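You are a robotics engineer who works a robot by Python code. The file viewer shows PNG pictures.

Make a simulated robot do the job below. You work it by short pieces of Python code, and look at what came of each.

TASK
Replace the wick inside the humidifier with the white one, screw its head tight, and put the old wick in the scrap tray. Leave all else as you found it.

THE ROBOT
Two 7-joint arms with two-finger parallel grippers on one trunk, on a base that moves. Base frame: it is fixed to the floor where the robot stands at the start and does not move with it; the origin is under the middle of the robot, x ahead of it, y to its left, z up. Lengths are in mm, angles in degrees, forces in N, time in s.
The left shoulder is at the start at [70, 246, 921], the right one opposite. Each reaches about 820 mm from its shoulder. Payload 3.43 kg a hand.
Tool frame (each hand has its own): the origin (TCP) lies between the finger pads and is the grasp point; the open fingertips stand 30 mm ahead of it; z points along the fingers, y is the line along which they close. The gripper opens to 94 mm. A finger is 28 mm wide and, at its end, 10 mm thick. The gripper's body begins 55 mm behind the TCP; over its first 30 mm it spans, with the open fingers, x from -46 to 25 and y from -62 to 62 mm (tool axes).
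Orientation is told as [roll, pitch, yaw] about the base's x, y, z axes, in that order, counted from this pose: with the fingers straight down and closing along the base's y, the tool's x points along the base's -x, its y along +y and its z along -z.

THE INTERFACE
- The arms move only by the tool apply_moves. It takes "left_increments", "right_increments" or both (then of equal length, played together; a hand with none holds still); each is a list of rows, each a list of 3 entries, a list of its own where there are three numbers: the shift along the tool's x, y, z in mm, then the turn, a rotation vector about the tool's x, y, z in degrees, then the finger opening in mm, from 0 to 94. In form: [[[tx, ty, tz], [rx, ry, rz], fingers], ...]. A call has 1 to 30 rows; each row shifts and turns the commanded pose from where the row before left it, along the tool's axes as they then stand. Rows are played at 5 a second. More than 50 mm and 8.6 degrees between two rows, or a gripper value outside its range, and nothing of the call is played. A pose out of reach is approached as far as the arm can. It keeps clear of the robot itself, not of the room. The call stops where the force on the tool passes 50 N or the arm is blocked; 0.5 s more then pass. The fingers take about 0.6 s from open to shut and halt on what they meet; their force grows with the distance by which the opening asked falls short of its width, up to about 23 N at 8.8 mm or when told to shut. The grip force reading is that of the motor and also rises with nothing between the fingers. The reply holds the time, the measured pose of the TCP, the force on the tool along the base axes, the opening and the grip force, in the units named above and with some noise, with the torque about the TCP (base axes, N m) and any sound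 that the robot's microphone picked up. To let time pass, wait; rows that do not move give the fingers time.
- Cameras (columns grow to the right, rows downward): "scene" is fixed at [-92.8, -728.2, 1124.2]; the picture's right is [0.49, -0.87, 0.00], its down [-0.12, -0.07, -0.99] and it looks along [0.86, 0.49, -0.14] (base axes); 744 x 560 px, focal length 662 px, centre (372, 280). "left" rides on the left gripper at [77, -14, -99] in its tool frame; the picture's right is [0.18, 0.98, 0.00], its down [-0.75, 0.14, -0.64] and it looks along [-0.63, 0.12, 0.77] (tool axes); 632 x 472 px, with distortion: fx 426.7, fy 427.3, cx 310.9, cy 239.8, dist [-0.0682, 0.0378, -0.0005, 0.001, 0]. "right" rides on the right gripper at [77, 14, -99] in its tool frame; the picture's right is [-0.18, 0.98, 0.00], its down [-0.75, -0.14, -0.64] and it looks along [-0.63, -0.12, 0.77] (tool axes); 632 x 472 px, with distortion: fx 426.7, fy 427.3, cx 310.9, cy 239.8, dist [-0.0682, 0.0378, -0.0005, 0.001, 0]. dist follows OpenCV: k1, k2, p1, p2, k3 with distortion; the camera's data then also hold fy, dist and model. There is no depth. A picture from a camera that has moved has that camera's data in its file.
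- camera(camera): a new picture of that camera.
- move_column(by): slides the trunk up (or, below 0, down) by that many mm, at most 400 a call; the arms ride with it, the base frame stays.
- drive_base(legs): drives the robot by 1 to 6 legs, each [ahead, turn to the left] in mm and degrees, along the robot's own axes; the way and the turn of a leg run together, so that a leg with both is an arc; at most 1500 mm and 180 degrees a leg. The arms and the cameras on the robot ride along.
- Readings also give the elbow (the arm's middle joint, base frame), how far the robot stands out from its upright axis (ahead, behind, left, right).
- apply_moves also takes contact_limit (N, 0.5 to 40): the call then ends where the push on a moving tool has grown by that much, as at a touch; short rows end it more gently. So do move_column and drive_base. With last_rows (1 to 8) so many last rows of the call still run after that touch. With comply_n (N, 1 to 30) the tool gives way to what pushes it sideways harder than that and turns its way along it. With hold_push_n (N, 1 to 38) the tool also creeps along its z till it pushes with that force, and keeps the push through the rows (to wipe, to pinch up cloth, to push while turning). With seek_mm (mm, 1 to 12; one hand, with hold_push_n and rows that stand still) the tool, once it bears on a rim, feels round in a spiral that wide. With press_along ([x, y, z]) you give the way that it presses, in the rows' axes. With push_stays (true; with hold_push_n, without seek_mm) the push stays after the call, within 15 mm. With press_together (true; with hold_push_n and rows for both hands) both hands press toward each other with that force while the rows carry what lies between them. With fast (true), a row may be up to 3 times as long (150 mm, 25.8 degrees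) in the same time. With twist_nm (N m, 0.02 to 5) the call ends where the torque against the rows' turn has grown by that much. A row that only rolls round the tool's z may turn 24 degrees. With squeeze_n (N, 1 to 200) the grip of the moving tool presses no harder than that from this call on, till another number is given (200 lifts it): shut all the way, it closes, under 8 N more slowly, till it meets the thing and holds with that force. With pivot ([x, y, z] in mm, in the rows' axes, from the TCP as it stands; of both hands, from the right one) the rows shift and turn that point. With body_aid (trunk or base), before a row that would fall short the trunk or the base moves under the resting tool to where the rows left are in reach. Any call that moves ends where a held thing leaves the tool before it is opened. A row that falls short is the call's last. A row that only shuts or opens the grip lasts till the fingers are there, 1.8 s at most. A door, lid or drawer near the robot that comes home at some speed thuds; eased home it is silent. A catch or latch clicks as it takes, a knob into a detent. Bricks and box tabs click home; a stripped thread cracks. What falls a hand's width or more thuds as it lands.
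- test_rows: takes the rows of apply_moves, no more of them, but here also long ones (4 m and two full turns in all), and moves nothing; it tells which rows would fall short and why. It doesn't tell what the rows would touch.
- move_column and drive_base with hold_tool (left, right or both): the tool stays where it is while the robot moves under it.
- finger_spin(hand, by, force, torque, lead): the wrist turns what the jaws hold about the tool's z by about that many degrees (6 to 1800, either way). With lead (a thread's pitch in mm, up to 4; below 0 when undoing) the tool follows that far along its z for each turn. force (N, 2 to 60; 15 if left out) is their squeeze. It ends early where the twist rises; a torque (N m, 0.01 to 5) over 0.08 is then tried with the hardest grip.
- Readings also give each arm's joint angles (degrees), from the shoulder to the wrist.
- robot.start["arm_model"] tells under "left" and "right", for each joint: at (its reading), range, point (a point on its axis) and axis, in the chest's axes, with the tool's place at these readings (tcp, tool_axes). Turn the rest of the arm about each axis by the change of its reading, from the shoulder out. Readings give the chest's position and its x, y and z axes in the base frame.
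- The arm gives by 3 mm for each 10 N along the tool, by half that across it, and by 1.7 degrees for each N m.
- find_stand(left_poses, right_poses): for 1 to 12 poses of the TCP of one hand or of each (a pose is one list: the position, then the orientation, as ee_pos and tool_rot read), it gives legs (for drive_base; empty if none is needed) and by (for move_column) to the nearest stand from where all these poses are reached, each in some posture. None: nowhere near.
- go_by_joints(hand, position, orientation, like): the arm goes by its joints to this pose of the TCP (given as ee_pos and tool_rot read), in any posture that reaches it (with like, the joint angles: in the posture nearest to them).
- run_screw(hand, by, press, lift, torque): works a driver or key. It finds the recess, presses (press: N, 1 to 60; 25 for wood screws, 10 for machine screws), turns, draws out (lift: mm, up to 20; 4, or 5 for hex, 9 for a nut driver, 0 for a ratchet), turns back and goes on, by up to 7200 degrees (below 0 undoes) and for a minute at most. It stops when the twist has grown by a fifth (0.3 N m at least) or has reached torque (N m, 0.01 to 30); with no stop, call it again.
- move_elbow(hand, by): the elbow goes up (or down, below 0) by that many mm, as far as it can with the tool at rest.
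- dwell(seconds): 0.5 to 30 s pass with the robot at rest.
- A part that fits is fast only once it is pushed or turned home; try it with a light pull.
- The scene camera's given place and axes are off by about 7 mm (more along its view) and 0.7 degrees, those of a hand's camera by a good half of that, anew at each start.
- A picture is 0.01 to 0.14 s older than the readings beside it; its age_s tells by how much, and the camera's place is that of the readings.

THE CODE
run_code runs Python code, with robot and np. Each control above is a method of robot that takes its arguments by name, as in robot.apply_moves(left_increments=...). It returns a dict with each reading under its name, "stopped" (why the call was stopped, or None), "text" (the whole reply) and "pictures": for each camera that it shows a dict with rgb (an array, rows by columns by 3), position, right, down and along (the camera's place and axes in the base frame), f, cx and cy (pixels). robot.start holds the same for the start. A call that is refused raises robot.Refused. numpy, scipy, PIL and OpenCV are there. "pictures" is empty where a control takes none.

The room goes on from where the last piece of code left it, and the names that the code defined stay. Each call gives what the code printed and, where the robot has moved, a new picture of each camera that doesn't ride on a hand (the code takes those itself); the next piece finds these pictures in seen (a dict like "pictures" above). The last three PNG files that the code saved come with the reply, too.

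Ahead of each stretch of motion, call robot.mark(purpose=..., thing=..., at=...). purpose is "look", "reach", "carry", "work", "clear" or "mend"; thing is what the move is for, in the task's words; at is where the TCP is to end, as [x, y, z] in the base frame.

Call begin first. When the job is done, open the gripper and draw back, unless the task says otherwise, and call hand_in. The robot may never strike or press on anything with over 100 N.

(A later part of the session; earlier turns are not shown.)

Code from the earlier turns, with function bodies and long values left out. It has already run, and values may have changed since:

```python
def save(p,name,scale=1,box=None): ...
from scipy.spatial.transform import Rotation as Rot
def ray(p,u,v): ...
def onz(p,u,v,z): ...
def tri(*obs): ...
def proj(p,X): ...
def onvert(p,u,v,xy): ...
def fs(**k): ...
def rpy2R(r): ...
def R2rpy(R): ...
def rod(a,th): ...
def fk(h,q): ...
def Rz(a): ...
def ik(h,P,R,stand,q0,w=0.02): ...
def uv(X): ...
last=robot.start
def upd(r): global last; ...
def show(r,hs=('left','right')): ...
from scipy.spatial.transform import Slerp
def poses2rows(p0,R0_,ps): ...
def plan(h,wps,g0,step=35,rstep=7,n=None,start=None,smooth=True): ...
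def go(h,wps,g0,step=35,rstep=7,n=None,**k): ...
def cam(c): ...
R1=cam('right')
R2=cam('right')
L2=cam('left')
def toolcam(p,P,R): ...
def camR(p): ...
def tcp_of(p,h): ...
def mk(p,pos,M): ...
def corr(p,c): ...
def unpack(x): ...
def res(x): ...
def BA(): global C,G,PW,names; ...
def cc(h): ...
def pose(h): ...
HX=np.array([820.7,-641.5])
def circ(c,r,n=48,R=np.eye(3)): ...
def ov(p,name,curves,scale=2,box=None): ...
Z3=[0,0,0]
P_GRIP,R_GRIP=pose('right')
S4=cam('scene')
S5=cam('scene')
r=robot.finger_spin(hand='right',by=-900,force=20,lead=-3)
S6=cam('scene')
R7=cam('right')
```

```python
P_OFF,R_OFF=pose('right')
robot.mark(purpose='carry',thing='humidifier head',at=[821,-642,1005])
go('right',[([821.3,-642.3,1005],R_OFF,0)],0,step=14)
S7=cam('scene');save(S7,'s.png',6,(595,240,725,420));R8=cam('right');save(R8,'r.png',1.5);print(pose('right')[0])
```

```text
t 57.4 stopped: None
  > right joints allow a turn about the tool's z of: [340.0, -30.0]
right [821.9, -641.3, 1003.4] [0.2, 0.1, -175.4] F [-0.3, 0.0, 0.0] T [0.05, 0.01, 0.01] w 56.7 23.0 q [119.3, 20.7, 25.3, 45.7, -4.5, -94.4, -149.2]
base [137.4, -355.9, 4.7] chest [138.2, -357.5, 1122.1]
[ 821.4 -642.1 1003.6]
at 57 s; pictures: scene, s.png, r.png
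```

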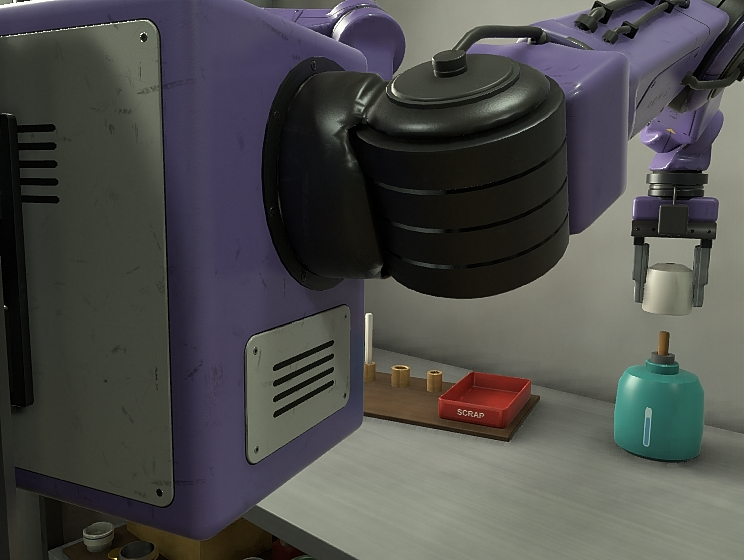

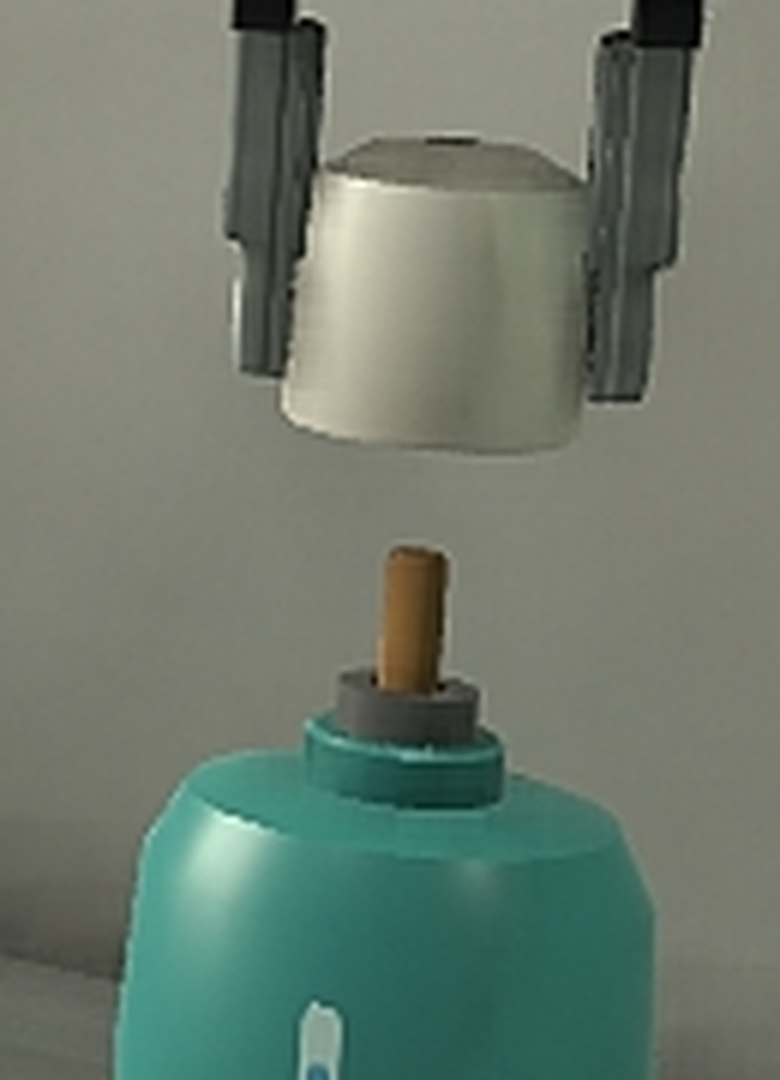

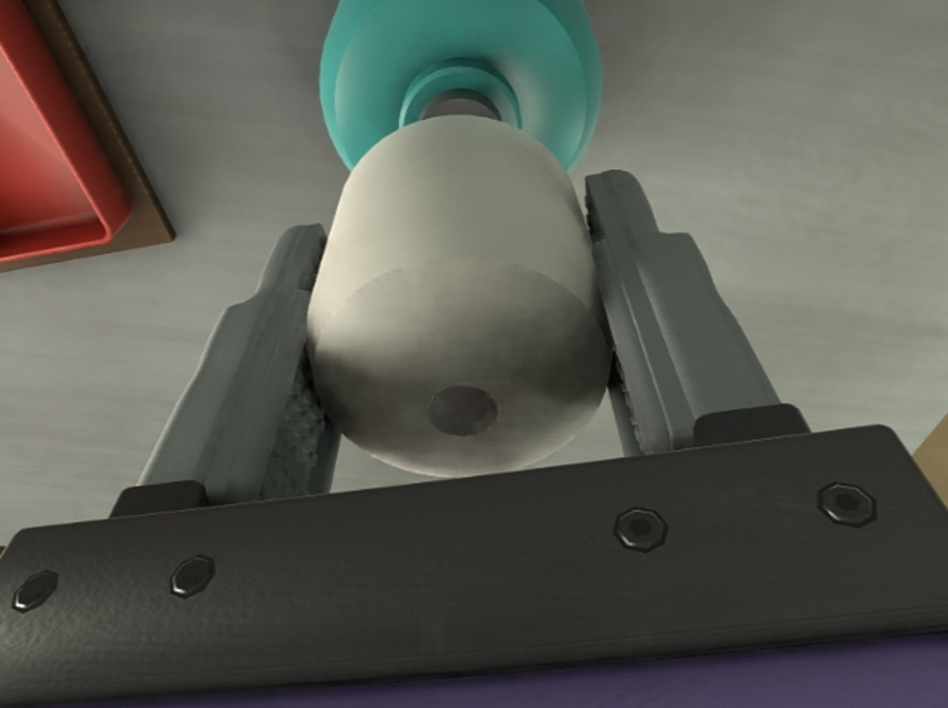

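```python
Sc=corr(S7,C['scene'])
for n,u,v in [('wick top',418,552),('wick L',383,620),('wick R',444,625),('collar top',409,686),('collar L',338,682),('collar R',480,692),('hole L',370,685),('hole R',447,688),('neck top L',304,728),('neck top R',504,742),('neck bot L',304,780),('head bot L',282,412),('head bot R',580,432)]:
    print(n,onvert(Sc,595+u/6,240+v/6,HX))
s1=PW['s1']
for n,u,v in [('wick top',443,80),('L',420,200),('R',467,200),('bot',440,378)]:
    print(n,onvert(Sc,295+u/6,300+v/6,s1))
L2c=corr(L2,C['left']);R2c=corr(R2,C['right']);R1c=corr(R1,C['right'])
print('tray rim FL',tri((Sc,295+862/6,300+590/6),(L2c,368/1.5,307/1.5)),'BL',tri((Sc,295+1055/6,300+432/6),(L2c,351/1.5,457/1.5)),'BR',tri((Sc,295+1418/6,300+480/6),(L2c,230/1.5,442/1.5)))
print('FR',tri((Sc,295+1262/6,300+660/6),(R1c,338/1.5,398/1.5)))
q=np.array(last['left_joint angles']);qr=np.array(last['right_joint angles'])
PLw=[700,-390,1050];PRw=[510,-780,1010]
for f in np.linspace(0,1,4):
    q,e,el=ik('left',np.array([562,-342,1081])*(1-f)+np.array(PLw)*f,rpy2R([0,0,3]),(138,-357,4.7,1122),q)
    qr,er,elr=ik('right',np.array([821,-642,1004])*(1-f)+np.array(PRw)*f,rpy2R([0,0,185-30*f]),(138,-357,4.7,1122),qr);print(q,round(e,1),el,'|',qr,round(er,1),elr)
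for hd in (-10,-25,-40,-55):
    q,e,el=ik('left',PLw,rpy2R([0,0,3]),(138,-357,hd,1122),q)
    qr,er,elr=ik('right',PRw,rpy2R([0,0,155]),(138,-357,hd,1122),qr);print(hd,q,round(e,1),el,'|',qr,round(er,1),elr)
for P,p in [([760,-520,1020],0),([821,-642,990],0),([821,-642,942],0),([821,-642,1050],0),([815,-520,1000],-30),([810,-400,900],-60),([810,-400,855],-62),([800,-300,950],-30),([866,-179,960],0),([866,-179,910],0)]:
    q,e,el=ik('left',P,rpy2R([0,p,3]),(138,-357,-55,1122),q);print(P,p,q,round(e,1),el)
print(rpy2R([0,-60,3]))
```

```text
wick top [ 820.7 -641.4  936.3]
wick L [ 820.1 -635.6  920.8]
wick R [ 821.2 -647.5  921. ]
collar top [ 820.7 -641.7  906.9]
collar L [ 819.3 -627.7  906.2]
collar R [ 821.7 -655.5  907.3]
hole L [ 820.  -634.   906.3]
hole R [ 821.3 -649.1  907.4]
neck top L [ 818.5 -621.7  895.3]
neck top R [ 822.  -660.9  897.1]
neck bot L [ 818.6 -622.4  883.7]
head bot L [ 817.3 -612.8  964.3]
head bot R [ 822.3 -670.5  965.2]
wick top [ 866.1 -179.2  903.8]
L [ 863.  -173.9  869.3]
R [ 869.6 -185.4  869.4]
bot [ 866.1 -179.3  817.6]
tray rim FL (array([ 752.4, -359.2,  818.3]), [0.5, 0.5]) BL (array([ 912.9, -346.6,  815.8]), [0.1, 0.1]) BR (array([ 918.1, -447. ,  817.6]), [1.3, 1.3])
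FR (array([ 758.2, -455.8,  816.9]), [0.2, 0.2])
[ 124.3   15.5   77.9   94.8   90.1  103.9 -139.8] 0.0 [ 422.9  -36.5 1278.5] | [ 119.    20.7   25.6   45.2   -4.2  -94.8 -149.6] 0.0 [ 488.2 -665.9 1232.2]
[ 121.4    8.8   75.5   82.3   89.3  104.2 -146. ] 0.0 [ 437.1  -69.1 1267.2] | [ 145.2   32.8   11.4   84.3  -14.6  -78.5 -141.1] 0.0 [ 404.2 -734.7 1308. ]
[ 118.1    0.8   73.    67.2   88.8  105.5 -153.8] 0.0 [ 448.4 -108.5 1250.9] | [ 170.    61.3    6.7  108.   -36.3  -92.8 -113.2] 0.1 [ 301.9 -843.9 1256.7]
[ 113.5  -10.1   69.7   46.    88.1  109.3 -165.1] 0.0 [ 454.  -162.  1224.5] | [ 170.     3.4  -36.9  122.5   17.2  -57.4 -172. ] 11.1 [ 303.7 -625.4 1401.6]
-10 [ 118.3   17.3   68.1   73.9   86.6  104.3 -149.4] 0.0 [ 512.1 -111.9 1247. ] | [ 163.2    0.3  -17.6  113.7   21.9  -58.8 -170.2] 0.0 [ 271.4 -641.  1391.1]
-25 [ 125.6   42.6   62.6   94.    82.1  105.1 -140.7] 0.0 [ 557.5  -86.  1245.5] | [ 153.5   -7.1   -2.    98.6   26.4  -64.8 -166.1] 0.0 [ 252.  -643.8 1366.3]
-40 [ 137.5   69.4   55.4  109.7   68.8  116.6 -139.9] 0.0 [ 592.7  -74.1 1202.3] | [ 144.1  -16.8    8.8   79.4   29.7  -73.6 -161.7] 0.0 [ 231.9 -642.4 1328.5]
-55 [ 126.4   99.7   77.7  121.1   36.4  149.1 -159.6] 0.0 [ 610.5  -96.  1104.8] | [ 130.   -23.    24.7   53.6   19.8  -86.7 -150.2] 0.0 [ 203.3 -662.4 1269.8]
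[760, -520, 1020] 0 [ 108.6   73.7   82.    96.3   53.5  123.2 -142.1] 0.0 [ 661.1 -204.3 1153. ]
[821, -642, 990] 0 [  99.2   45.3   83.8   56.5   57.   115.  -149. ] 0.0 [ 658.9 -349.  1154.8]
[821, -642, 942] 0 [  93.5   46.1   85.4   57.9   58.2  108.8 -145.3] 0.0 [ 661.3 -346.7 1133.2]
[821, -642, 1050] 0 [ 106.5   42.4   80.6   52.    56.   122.7 -155.2] 0.0 [ 651.4 -357.7 1183.8]
[815, -520, 1000] -30 [ 106.2   75.8   78.6  105.7   28.6  111.6 -129.9] 0.0 [ 659.6 -195.4 1144. ]
[810, -400, 900] -60 [  91.7   98.1   64.1  129.1  -17.2   98.8 -103.4] 0.0 [ 609.7  -94.7 1108.6]
[810, -400, 855] -62 [ 87.3  92.7  59.1 124.6 -23.2  97.8 -93.5] 0.0 [ 624.1 -115.3 1106.2]
[800, -300, 950] -30 [ 101.3  121.3   80.9  128.5   28.4   98.1 -143.3] 0.0 [ 525.2  -22.3 1092.8]
[866, -179, 960] 0 [  36.8  122.1  119.1   90.3   89.8   84.  -172. ] 13.7 [ 553.4  -68.9 1236.3]
[866, -179, 910] 0 [  38.6  117.5  113.3   88.4   90.    79.2 -172. ] 6.3 [ 566.7  -69.8 1215. ]
[[-0.5 -0.1  0.9]
 [-0.   1.   0. ]
 [-0.9 -0.  -0.5]]
at 57 s; pictures: none, as the robot has not moved
```

```python
q=np.array(last['left_joint angles']);qr=np.array(last['right_joint angles'])
PLw=np.array([705,-395,1040.]);PRw=np.array([545,-785,1000.])
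RV=rpy2R([0,0,90])
def Rtray(t): return Rz(4)@Rot.from_euler('y',-t,degrees=True).as_matrix()@rpy2R([0,0,180])
for f in np.linspace(0,1,4):
    q,e,el=ik('left',np.array([562,-342,1081])*(1-f)+PLw*f,rpy2R([0,0,5+60*f]),(138,-357,4.7,1122),q)
    qr,er,elr=ik('right',np.array([821,-642,1004])*(1-f)+PRw*f,rpy2R([0,0,185-30*f]),(138,-357,4.7,1122),qr);print(q,round(e,1),el,'|',qr,round(er,1),elr)
for hd in (-10,-25,-40,-51):
    q,e,el=ik('left',PLw,rpy2R([0,0,65]),(138,-357,hd,1122),q)
    qr,er,elr=ik('right',PRw,rpy2R([0,0,155]),(138,-357,hd,1122),qr);print(hd,q,round(e,1),el,'|',qr,round(er,1),elr)
Rm=Slerp([0,1],Rot.from_matrix([RV,Rtray(70)]))(.5).as_matrix()
for P,R in [([760,-520,1020],RV),([821,-642,990],RV),([821,-642,942],RV),([821,-642,1050],RV),([805,-520,1000],Rm),([785,-400,900],Rtray(70)),([785,-400,840],Rtray(70)),([800,-300,950],Rm),([866,-179,960],RV),([866,-179,910],RV),([866,-179,1000],RV),([840,-400,1050],RV),([821,-642,1050],RV)]:
    q,e,el=ik('left',P,R,(138,-357,-51,1122),q);print(P,q,round(e,1),el)
rl=plan('left',[(PLw,rpy2R([0,0,65]),50)],94,n=11)
rr=plan('right',[(PRw,rpy2R([0,0,155]),0)],0,n=11)
print(robot.test_rows(left_increments=rl,right_increments=rr)['text'])
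```

```text
[ 124.3   15.5   77.9   94.8   90.1  103.9 -137.8] 0.0 [ 422.9  -36.5 1278.5] | [ 119.    20.7   25.6   45.2   -4.2  -94.8 -149.6] 0.0 [ 488.2 -665.9 1232.2]
[ 121.     8.4   75.4   81.9   89.1  103.9 -123.9] 0.0 [ 438.5  -70.9 1265.2] | [ 142.3   32.5   12.8   80.8  -14.1  -79.4 -141.7] 0.0 [ 413.8 -731.8 1300.6]
[ 117.1   -0.1   72.9   66.    88.4  105.1 -111.9] 0.0 [ 450.6 -112.8 1246.2] | [ 163.7   36.7   -5.3  102.5  -19.   -71.3 -136.8] 0.0 [ 334.7 -763.6 1335.2]
[ 111.8  -11.9   69.5   42.9   87.5  109.1 -103.9] 0.0 [ 455.2 -171.  1215.5] | [ 170.    11.7  -33.1  117.8    9.1  -55.5 -166.4] 0.0 [ 306.7 -664.9 1393.8]
-10 [116.6  16.2  68.3  72.3  85.9 103.7 -87.4] 0.0 [ 515.5 -118.  1240.2] | [ 157.9    6.3  -12.9  106.1   14.9  -59.7 -162.6] 0.0 [ 289.9 -672.8 1377.3]
-25 [123.7  41.8  63.1  92.8  81.7 104.1 -78.3] 0.0 [ 561.6  -91.6 1240.4] | [ 146.7   -3.     2.2   89.6   19.8  -66.9 -159.1] 0.0 [ 270.5 -672.7 1347.4]
-40 [135.   68.8  56.  108.8  69.1 114.6 -77.1] 0.0 [ 595.9  -78.8 1200.6] | [ 135.4  -14.8   12.1   67.8   23.8  -77.7 -154.9] 0.0 [ 250.1 -668.1 1300.1]
-51 [137.   92.   62.2 117.8  45.7 137.6 -88.8] 0.0 [ 612.4  -90.  1124.4] | [ 123.4  -23.    20.6   44.8   21.2  -90.4 -147.8] 0.0 [ 233.6 -671.3 1243.3]
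[760, -520, 1020] [115.1  65.6  72.4  92.3  61.3 116.7 -52.4] 0.0 [ 654.6 -203.1 1175.5]
[821, -642, 990] [102.1  35.5  75.4  48.5  66.3 110.9 -63.2] 0.0 [ 642.3 -357.9 1167.8]
[821, -642, 942] [ 97.   36.5  76.8  50.   67.  105.  -59.5] 0.0 [ 645.9 -355.8 1145.7]
[821, -642, 1050] [108.3  32.2  72.7  43.   65.7 118.7 -69.8] 0.0 [ 632.  -368.1 1195.2]
[805, -520, 1000] [104.   79.   79.4 113.8  32.4  90.3  15. ] 0.0 [ 642.1 -145.2 1137.1]
[785, -400, 900] [ 86.4  86.7  62.8 129.6 -35.2 113.6  78.4] 0.0 [ 623.5 -108.1 1105.8]
[785, -400, 840] [ 80.2  79.7  59.1 122.3 -37.6 112.3  88.7] 0.0 [ 637.3 -136.6 1094. ]
[800, -300, 950] [ 97.7 123.9  80.8 130.2  40.9  71.3  -3.7] 0.0 [ 487.8   10.5 1099. ]
[866, -179, 960] [ 83.5 106.3  98.9  85.5  54.2 113.5 -96.9] 0.0 [ 562.9  -35.5 1132.5]
[866, -179, 910] [ 84.5 106.1  90.3  85.6  59.9 102.8 -91.6] 0.0 [ 563.5  -35.8 1127.2]
[866, -179, 1000] [  80.8  105.6  107.4   84.4   49.4  122.3 -102. ] 0.0 [ 565.5  -38.1 1138.9]
[840, -400, 1050] [ 91.7  78.1 107.1  84.6  34.9 139.6 -86.3] 0.0 [ 643.9 -149.2 1133.3]
[821, -642, 1050] [ 95.5  32.5 105.1  43.   30.2 133.9 -78.8] 0.0 [ 637.7 -373.9 1154.7]
every row is in reach
at 57 s; pictures: scene
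```

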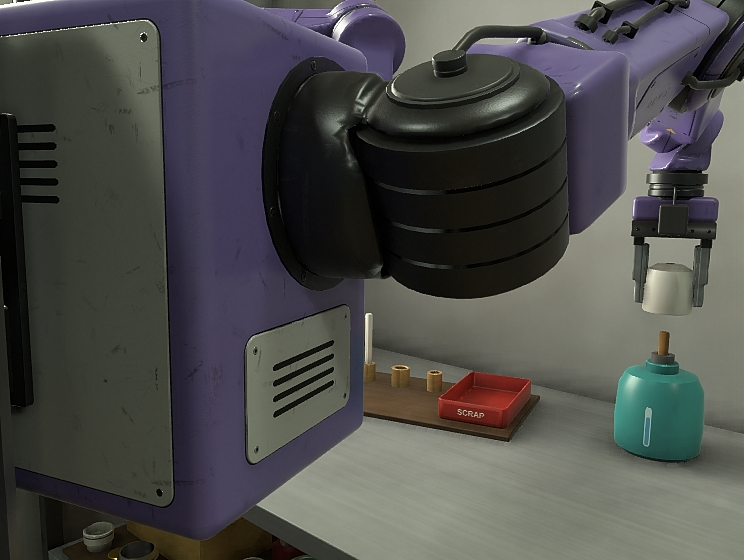

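```python
PRw=np.array([530,-790,1000.])
rr=plan('right',[(PRw,rpy2R([0,0,155]),0)],0,n=11)
robot.mark(purpose='reach',thing='old wick',at=[821,-642,944])
r=robot.apply_moves(left_increments=rl,right_increments=rr);show(r)
L4=cam('left');save(L4,'l4.png',1.5)
if not r['stopped']:
    r=robot.drive_base(legs=[[0,-55.5]],hold_tool='both');show(r)
    print(r['left_elbow'],r['right_elbow'])
    L5=cam('left');save(L5,'l5.png',1.5);save(cam('right'),'r.png',1.5)
```

```text
t 61.1 stopped: None
  > left joints allow a turn about the tool's z of: [70.0, -270.0]
  > right joints allow a turn about the tool's z of: [190.0, 0.0]
left [702.6, -394.8, 1038.9] [-0.2, 0.1, 64.7] F [0.6, -0.4, 0.9] T [-0.01, 0.0, 0.02] w 48.9 0.0 q [112.1, -11.0, 69.6, 44.8, 88.0, 108.1, -103.0]
right [531.9, -790.5, 998.4] [0.2, -0.2, 155.5] F [0.1, -0.1, -0.3] T [-0.01, -0.03, -0.01] w 56.7 22.0 q [169.7, 8.5, -36.3, 119.9, 13.2, -54.8, -172.3]
base [137.4, -355.9, 4.7] chest [138.3, -357.7, 1121.9]
t 68.1 stopped: None
  > cut short: leg 1
left [703.1, -397.5, 1038.5] [0.2, 0.1, 64.4] F [0.4, 0.1, 0.7] T [0.01, 0.0, 0.03] w 48.9 0.1 q [136.8, 65.9, 53.0, 108.0, 72.7, 111.3, -76.4]
right [527.6, -792.9, 1000.7] [0.2, -0.1, 155.3] F [0.5, 0.4, -0.5] T [0.01, 0.01, -0.01] w 56.7 23.4 q [139.0, -13.2, 10.6, 74.2, 23.7, -74.6, -158.0]
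base [135.5, -360.0, -38.9] chest [138.3, -357.5, 1122.1]
[593.1, -78.1, 1213.4] [242.3, -668.0, 1315.2]
at 68 s; pictures: scene, l4.png, l5.png, r.png
```

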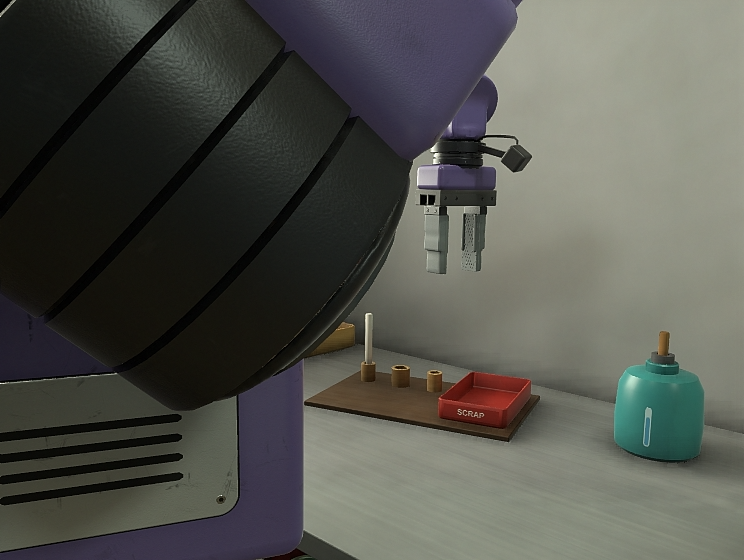

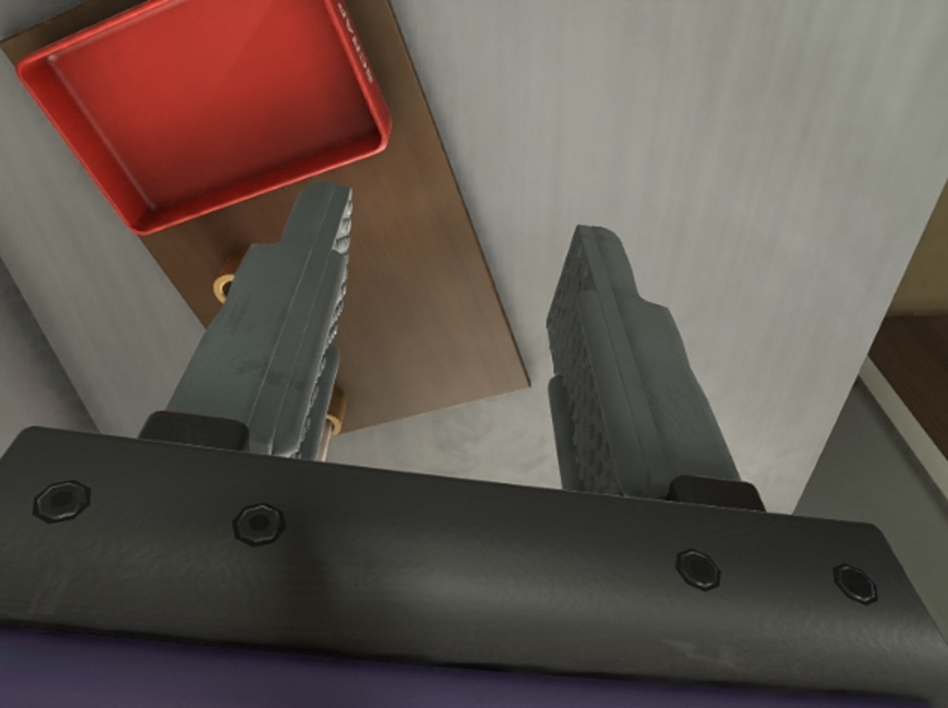

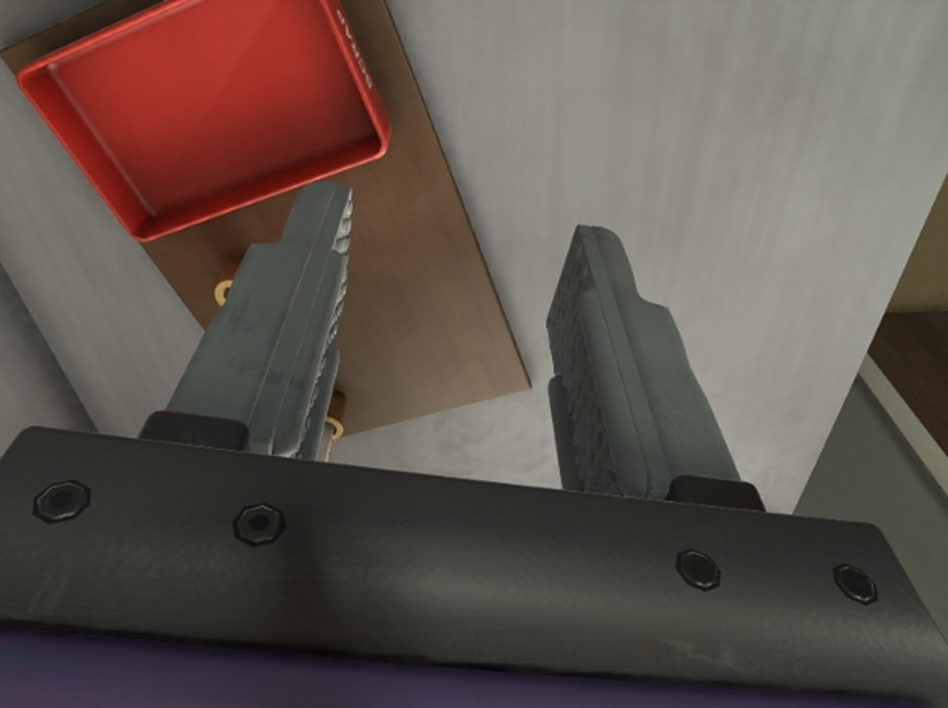

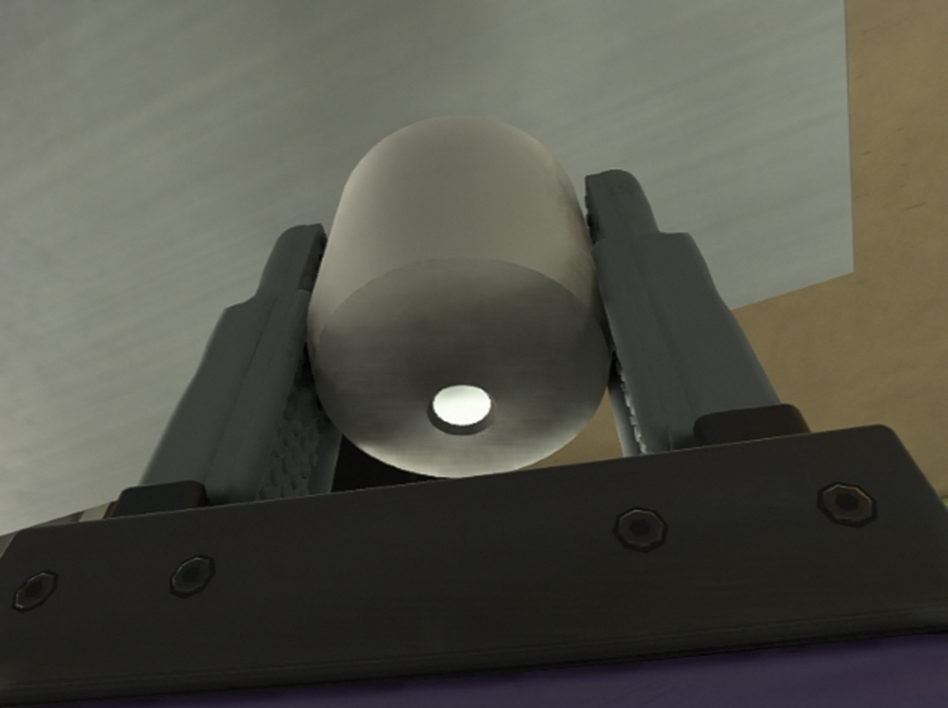

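```python
r=robot.drive_base(legs=[[0,-12]]);show(r)
rows=plan('left',[([805,-628,1000],RV,34),([820.7,-641.6,978],RV,34)],49)
t=robot.test_rows(left_increments=rows)['text'];print(t)
if not r['stopped'] and 'every row' in t:
    r=robot.apply_moves(left_increments=rows);show(r,('left',));print(pose('left')[0])
    L6=cam('left');S8=cam('scene')
    ov(corr(L6,C['left']),'l.png',[circ([*HX,936],6),circ([*HX,907],14),circ([*HX,896],19.7),circ([*HX,881],43)],3,(150,0,480,300))
    save(S8,'s.png',6,(595,240,725,420))
```

```text
t 69.9 stopped: None
left [683.4, -514.0, 1036.9] [0.2, 0.1, 52.4] F [0.4, -0.1, 0.0] T [0.02, 0.0, 0.01] w 48.9 0.1 q [136.8, 65.8, 53.0, 108.0, 72.7, 111.3, -76.4]
right [428.8, -863.7, 1000.6] [0.3, 0.1, 143.2] F [-0.6, -0.3, -0.6] T [0.02, -0.01, -0.01] w 56.7 22.0 q [139.0, -13.1, 10.7, 74.2, 23.6, -74.6, -158.0]
base [138.9, -358.1, -51.0] chest [138.6, -357.2, 1122.1]
every row is in reach
t 72.0 stopped: None
  > left joints allow a turn about the tool's z of: [110.0, -230.0]
left [819.5, -640.4, 980.6] [-0.1, -0.2, 90.0] F [-0.1, -0.3, 0.4] T [-0.03, -0.04, 0.01] w 33.5 0.1 q [109.2, 34.4, 58.0, 51.1, 83.7, 101.8, -59.5]
base [138.9, -358.1, -51.0] chest [138.5, -357.6, 1122.1]
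[ 819.9 -641.2  979.7]
at 72 s; pictures: scene, l.png, s.png
```

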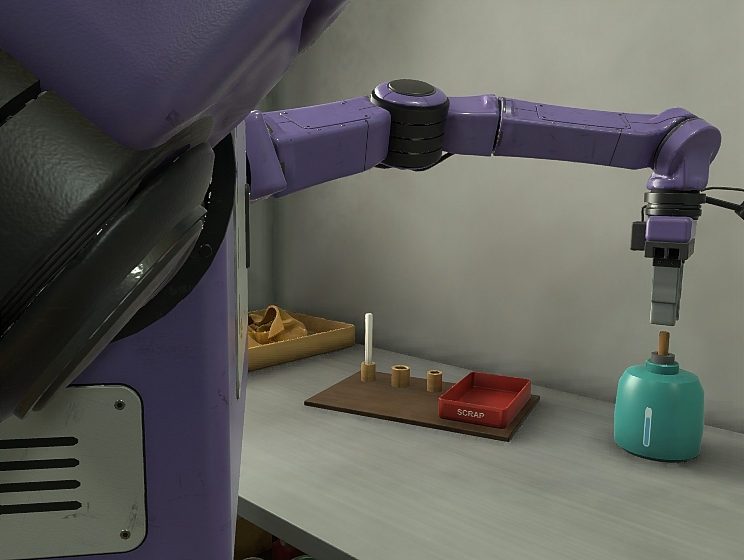

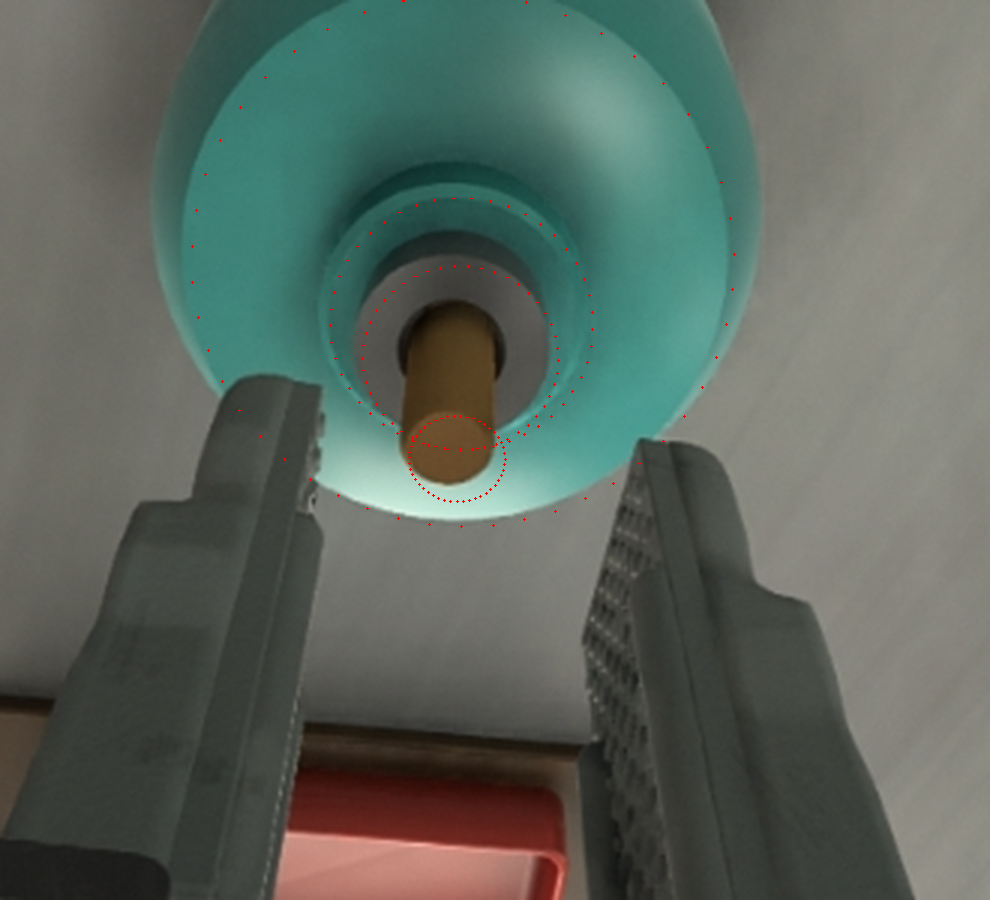

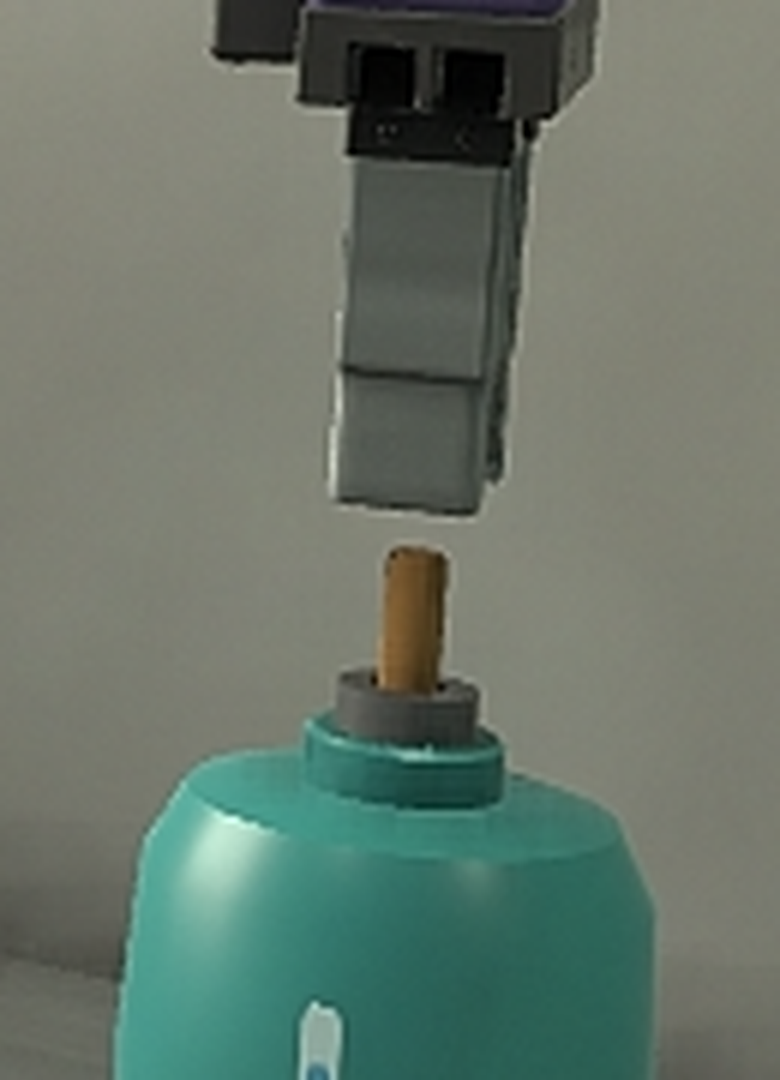

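```python
L6c=corr(L6,C['left'])
print(onz(L6c,150+448/3,447/3,936),onz(L6c,150+452/3,350/3,907))
robot.mark(purpose='reach',thing='old wick',at=[821.8,-642.8,942])
rows=plan('left',[([821.8,-642.8,942],RV,26)],34,step=16)
r=robot.apply_moves(left_increments=rows);show(r,('left',))
r=robot.apply_moves(left_increments=[[Z3,Z3,0]],squeeze_n=14);show(r,('left',))
P_OLD,_=pose('left');print(P_OLD);L7=cam('left');S9=cam('scene')
robot.mark(purpose='carry',thing='old wick',at=[785,-403,840])
go('left',[([821.8,-642.8,985],RV,0)],0,step=12)
L8=cam('left');S10=cam('scene')
save(S9,'s0.png',4,(595,240,725,420));save(S10,'s.png',4,(595,240,725,420));save(L8,'l.png',3,(150,0,480,300))
```

```text
[ 822.1 -643.1  936. ] [ 822.2 -643.1  907. ]
t 73.2 stopped: None
  > left joints allow a turn about the tool's z of: [110.0, -230.0]
left [821.0, -643.3, 942.1] [-0.1, -0.1, 89.7] F [0.3, 1.1, 0.3] T [-0.01, -0.01, 0.01] w 25.8 0.0 q [104.9, 34.2, 58.8, 50.4, 84.3, 97.4, -58.0]
base [138.9, -358.1, -51.0] chest [138.3, -357.7, 1122.1]
t 74.6 stopped: None
  > left joints allow a turn about the tool's z of: [110.0, -230.0]
left [821.5, -643.0, 942.1] [-0.1, -0.1, 89.7] F [-0.2, 0.2, -0.3] T [0.0, 0.0, 0.01] w 11.1 11.8 q [104.8, 34.1, 58.8, 50.3, 84.4, 97.5, -58.1]
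base [138.9, -358.1, -51.0] chest [138.3, -357.6, 1122.1]
[ 822.5 -643.3  942.1]
t 76.3 stopped: None
  > left joints allow a turn about the tool's z of: [110.0, -230.0]
left [821.4, -642.4, 984.5] [0.0, -0.1, 90.1] F [-0.3, 0.3, -0.4] T [0.0, 0.01, 0.0] w 11.1 12.0 q [109.3, 33.4, 57.8, 49.4, 83.8, 102.8, -60.8]
base [138.9, -358.1, -51.0] chest [138.4, -357.7, 1122.1]
at 76 s; pictures: scene, s0.png, s.png, l.png
```

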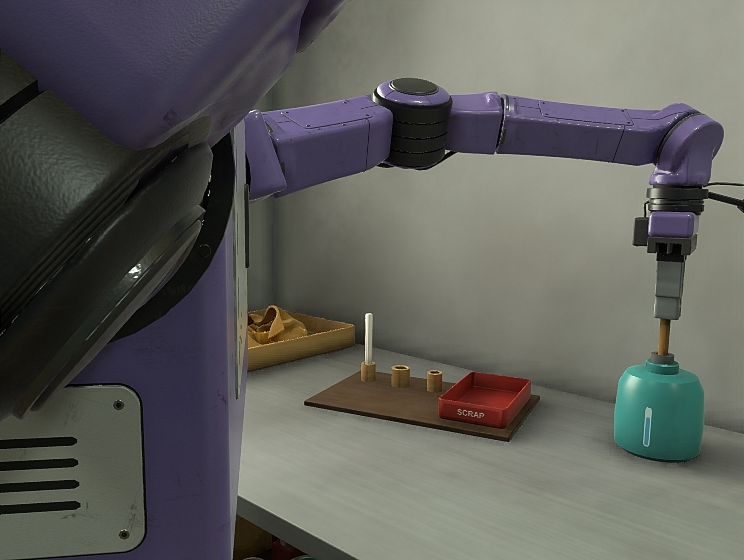

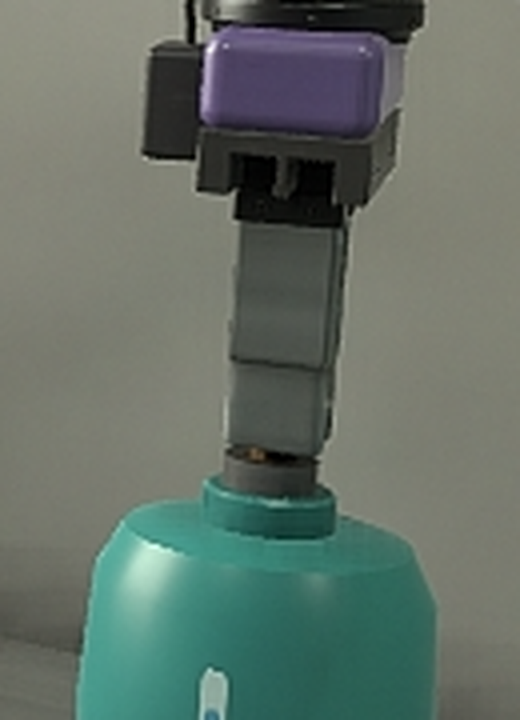

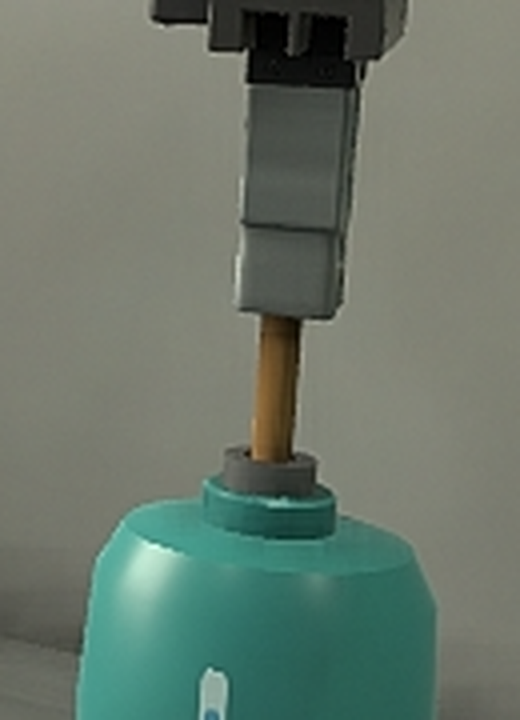

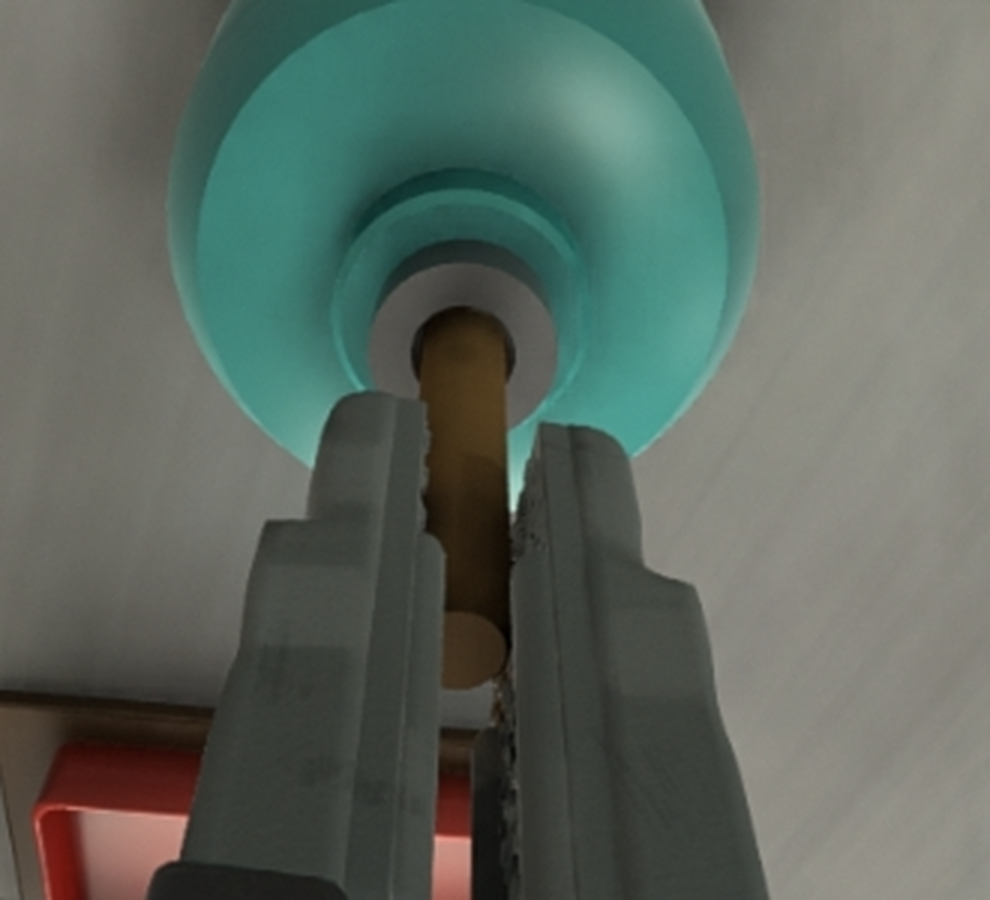

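```python
go('left',[([821.8,-642.8,1052],RV,0)],0,step=22)
L9=cam('left');S11=cam('scene');print(pose('left')[0])
save(S11,'s.png',6,(595,240,725,420));save(L9,'l.png',5,(220,20,400,240))
```

```text
t 77.9 stopped: None
  > left joints allow a turn about the tool's z of: [100.0, -240.0]
left [820.2, -642.9, 1051.5] [-0.1, 0.1, 90.0] F [1.0, 1.3, -0.3] T [-0.01, 0.01, 0.02] w 11.1 11.6 q [114.9, 30.2, 55.8, 43.9, 83.0, 111.8, -67.8]
base [138.9, -358.1, -51.0] chest [138.3, -357.6, 1122.1]
[ 822.2 -642.7 1052.6]
at 78 s; pictures: scene, s.png, l.png
```

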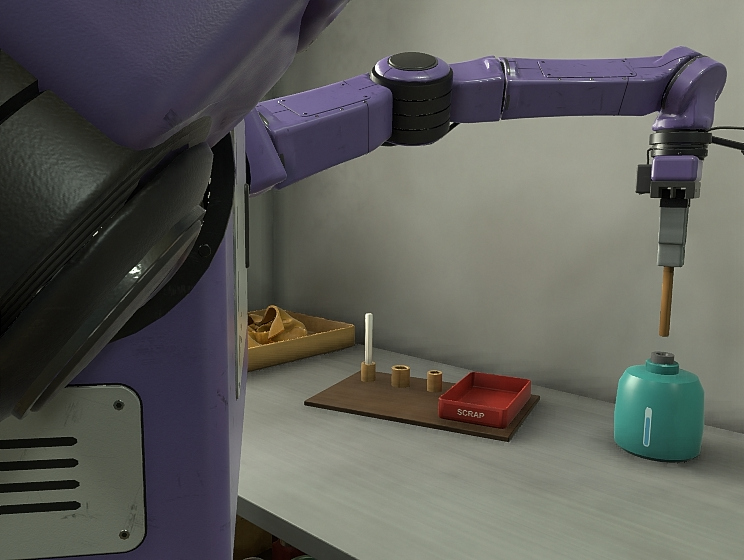

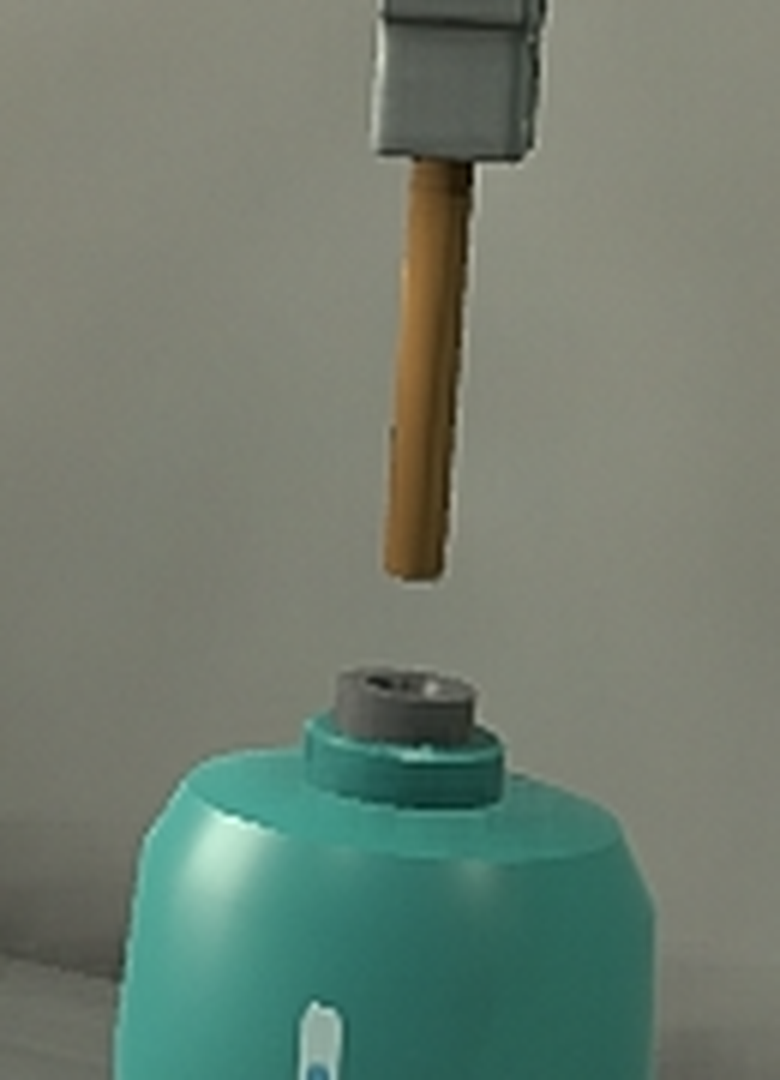

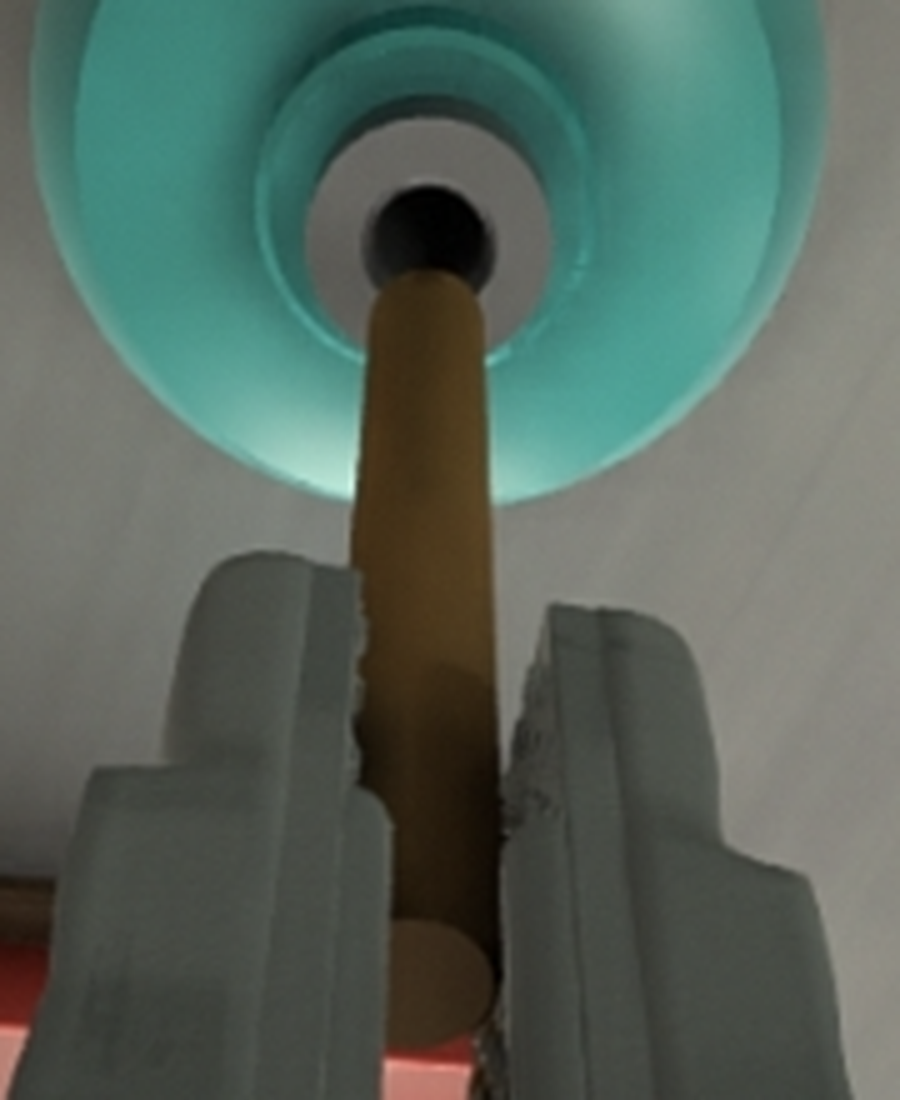

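```python
RT=Rtray(70)
Rm=Slerp([0,1],Rot.from_matrix([RV,RT]))(.5).as_matrix()
rows=plan('left',[([806,-525,1005],Rm,0),([784,-410,895],RT,0),([782.6,-406,842],RT,0)],0,step=30,rstep=7.5)
t=robot.test_rows(left_increments=rows)['text'];print(len(rows),t)
if 'every row' in t:
    r=robot.apply_moves(left_increments=rows);show(r,('left',));print(pose('left')[0])
    L10=cam('left');S12=cam('scene');save(L10,'l.png',1.5);save(S12,'s.png',4,(330,280,600,460))
```

```text
18 every row is in reach
t 82.1 stopped: None
  > left joints allow a turn about the tool's z of: [350.0, -80.0]
left [781.0, -405.7, 841.1] [-1.0, 69.9, -177.0] F [0.1, -0.5, -0.2] T [-0.02, 0.03, 0.0] w 11.0 13.5 q [105.0, 73.2, 32.0, 122.9, -32.1, 113.4, 95.0]
base [138.9, -358.1, -51.0] chest [138.3, -357.6, 1122.1]
[ 782.5 -407.1  841.8]
at 82 s; pictures: scene, l.png, s.png
```

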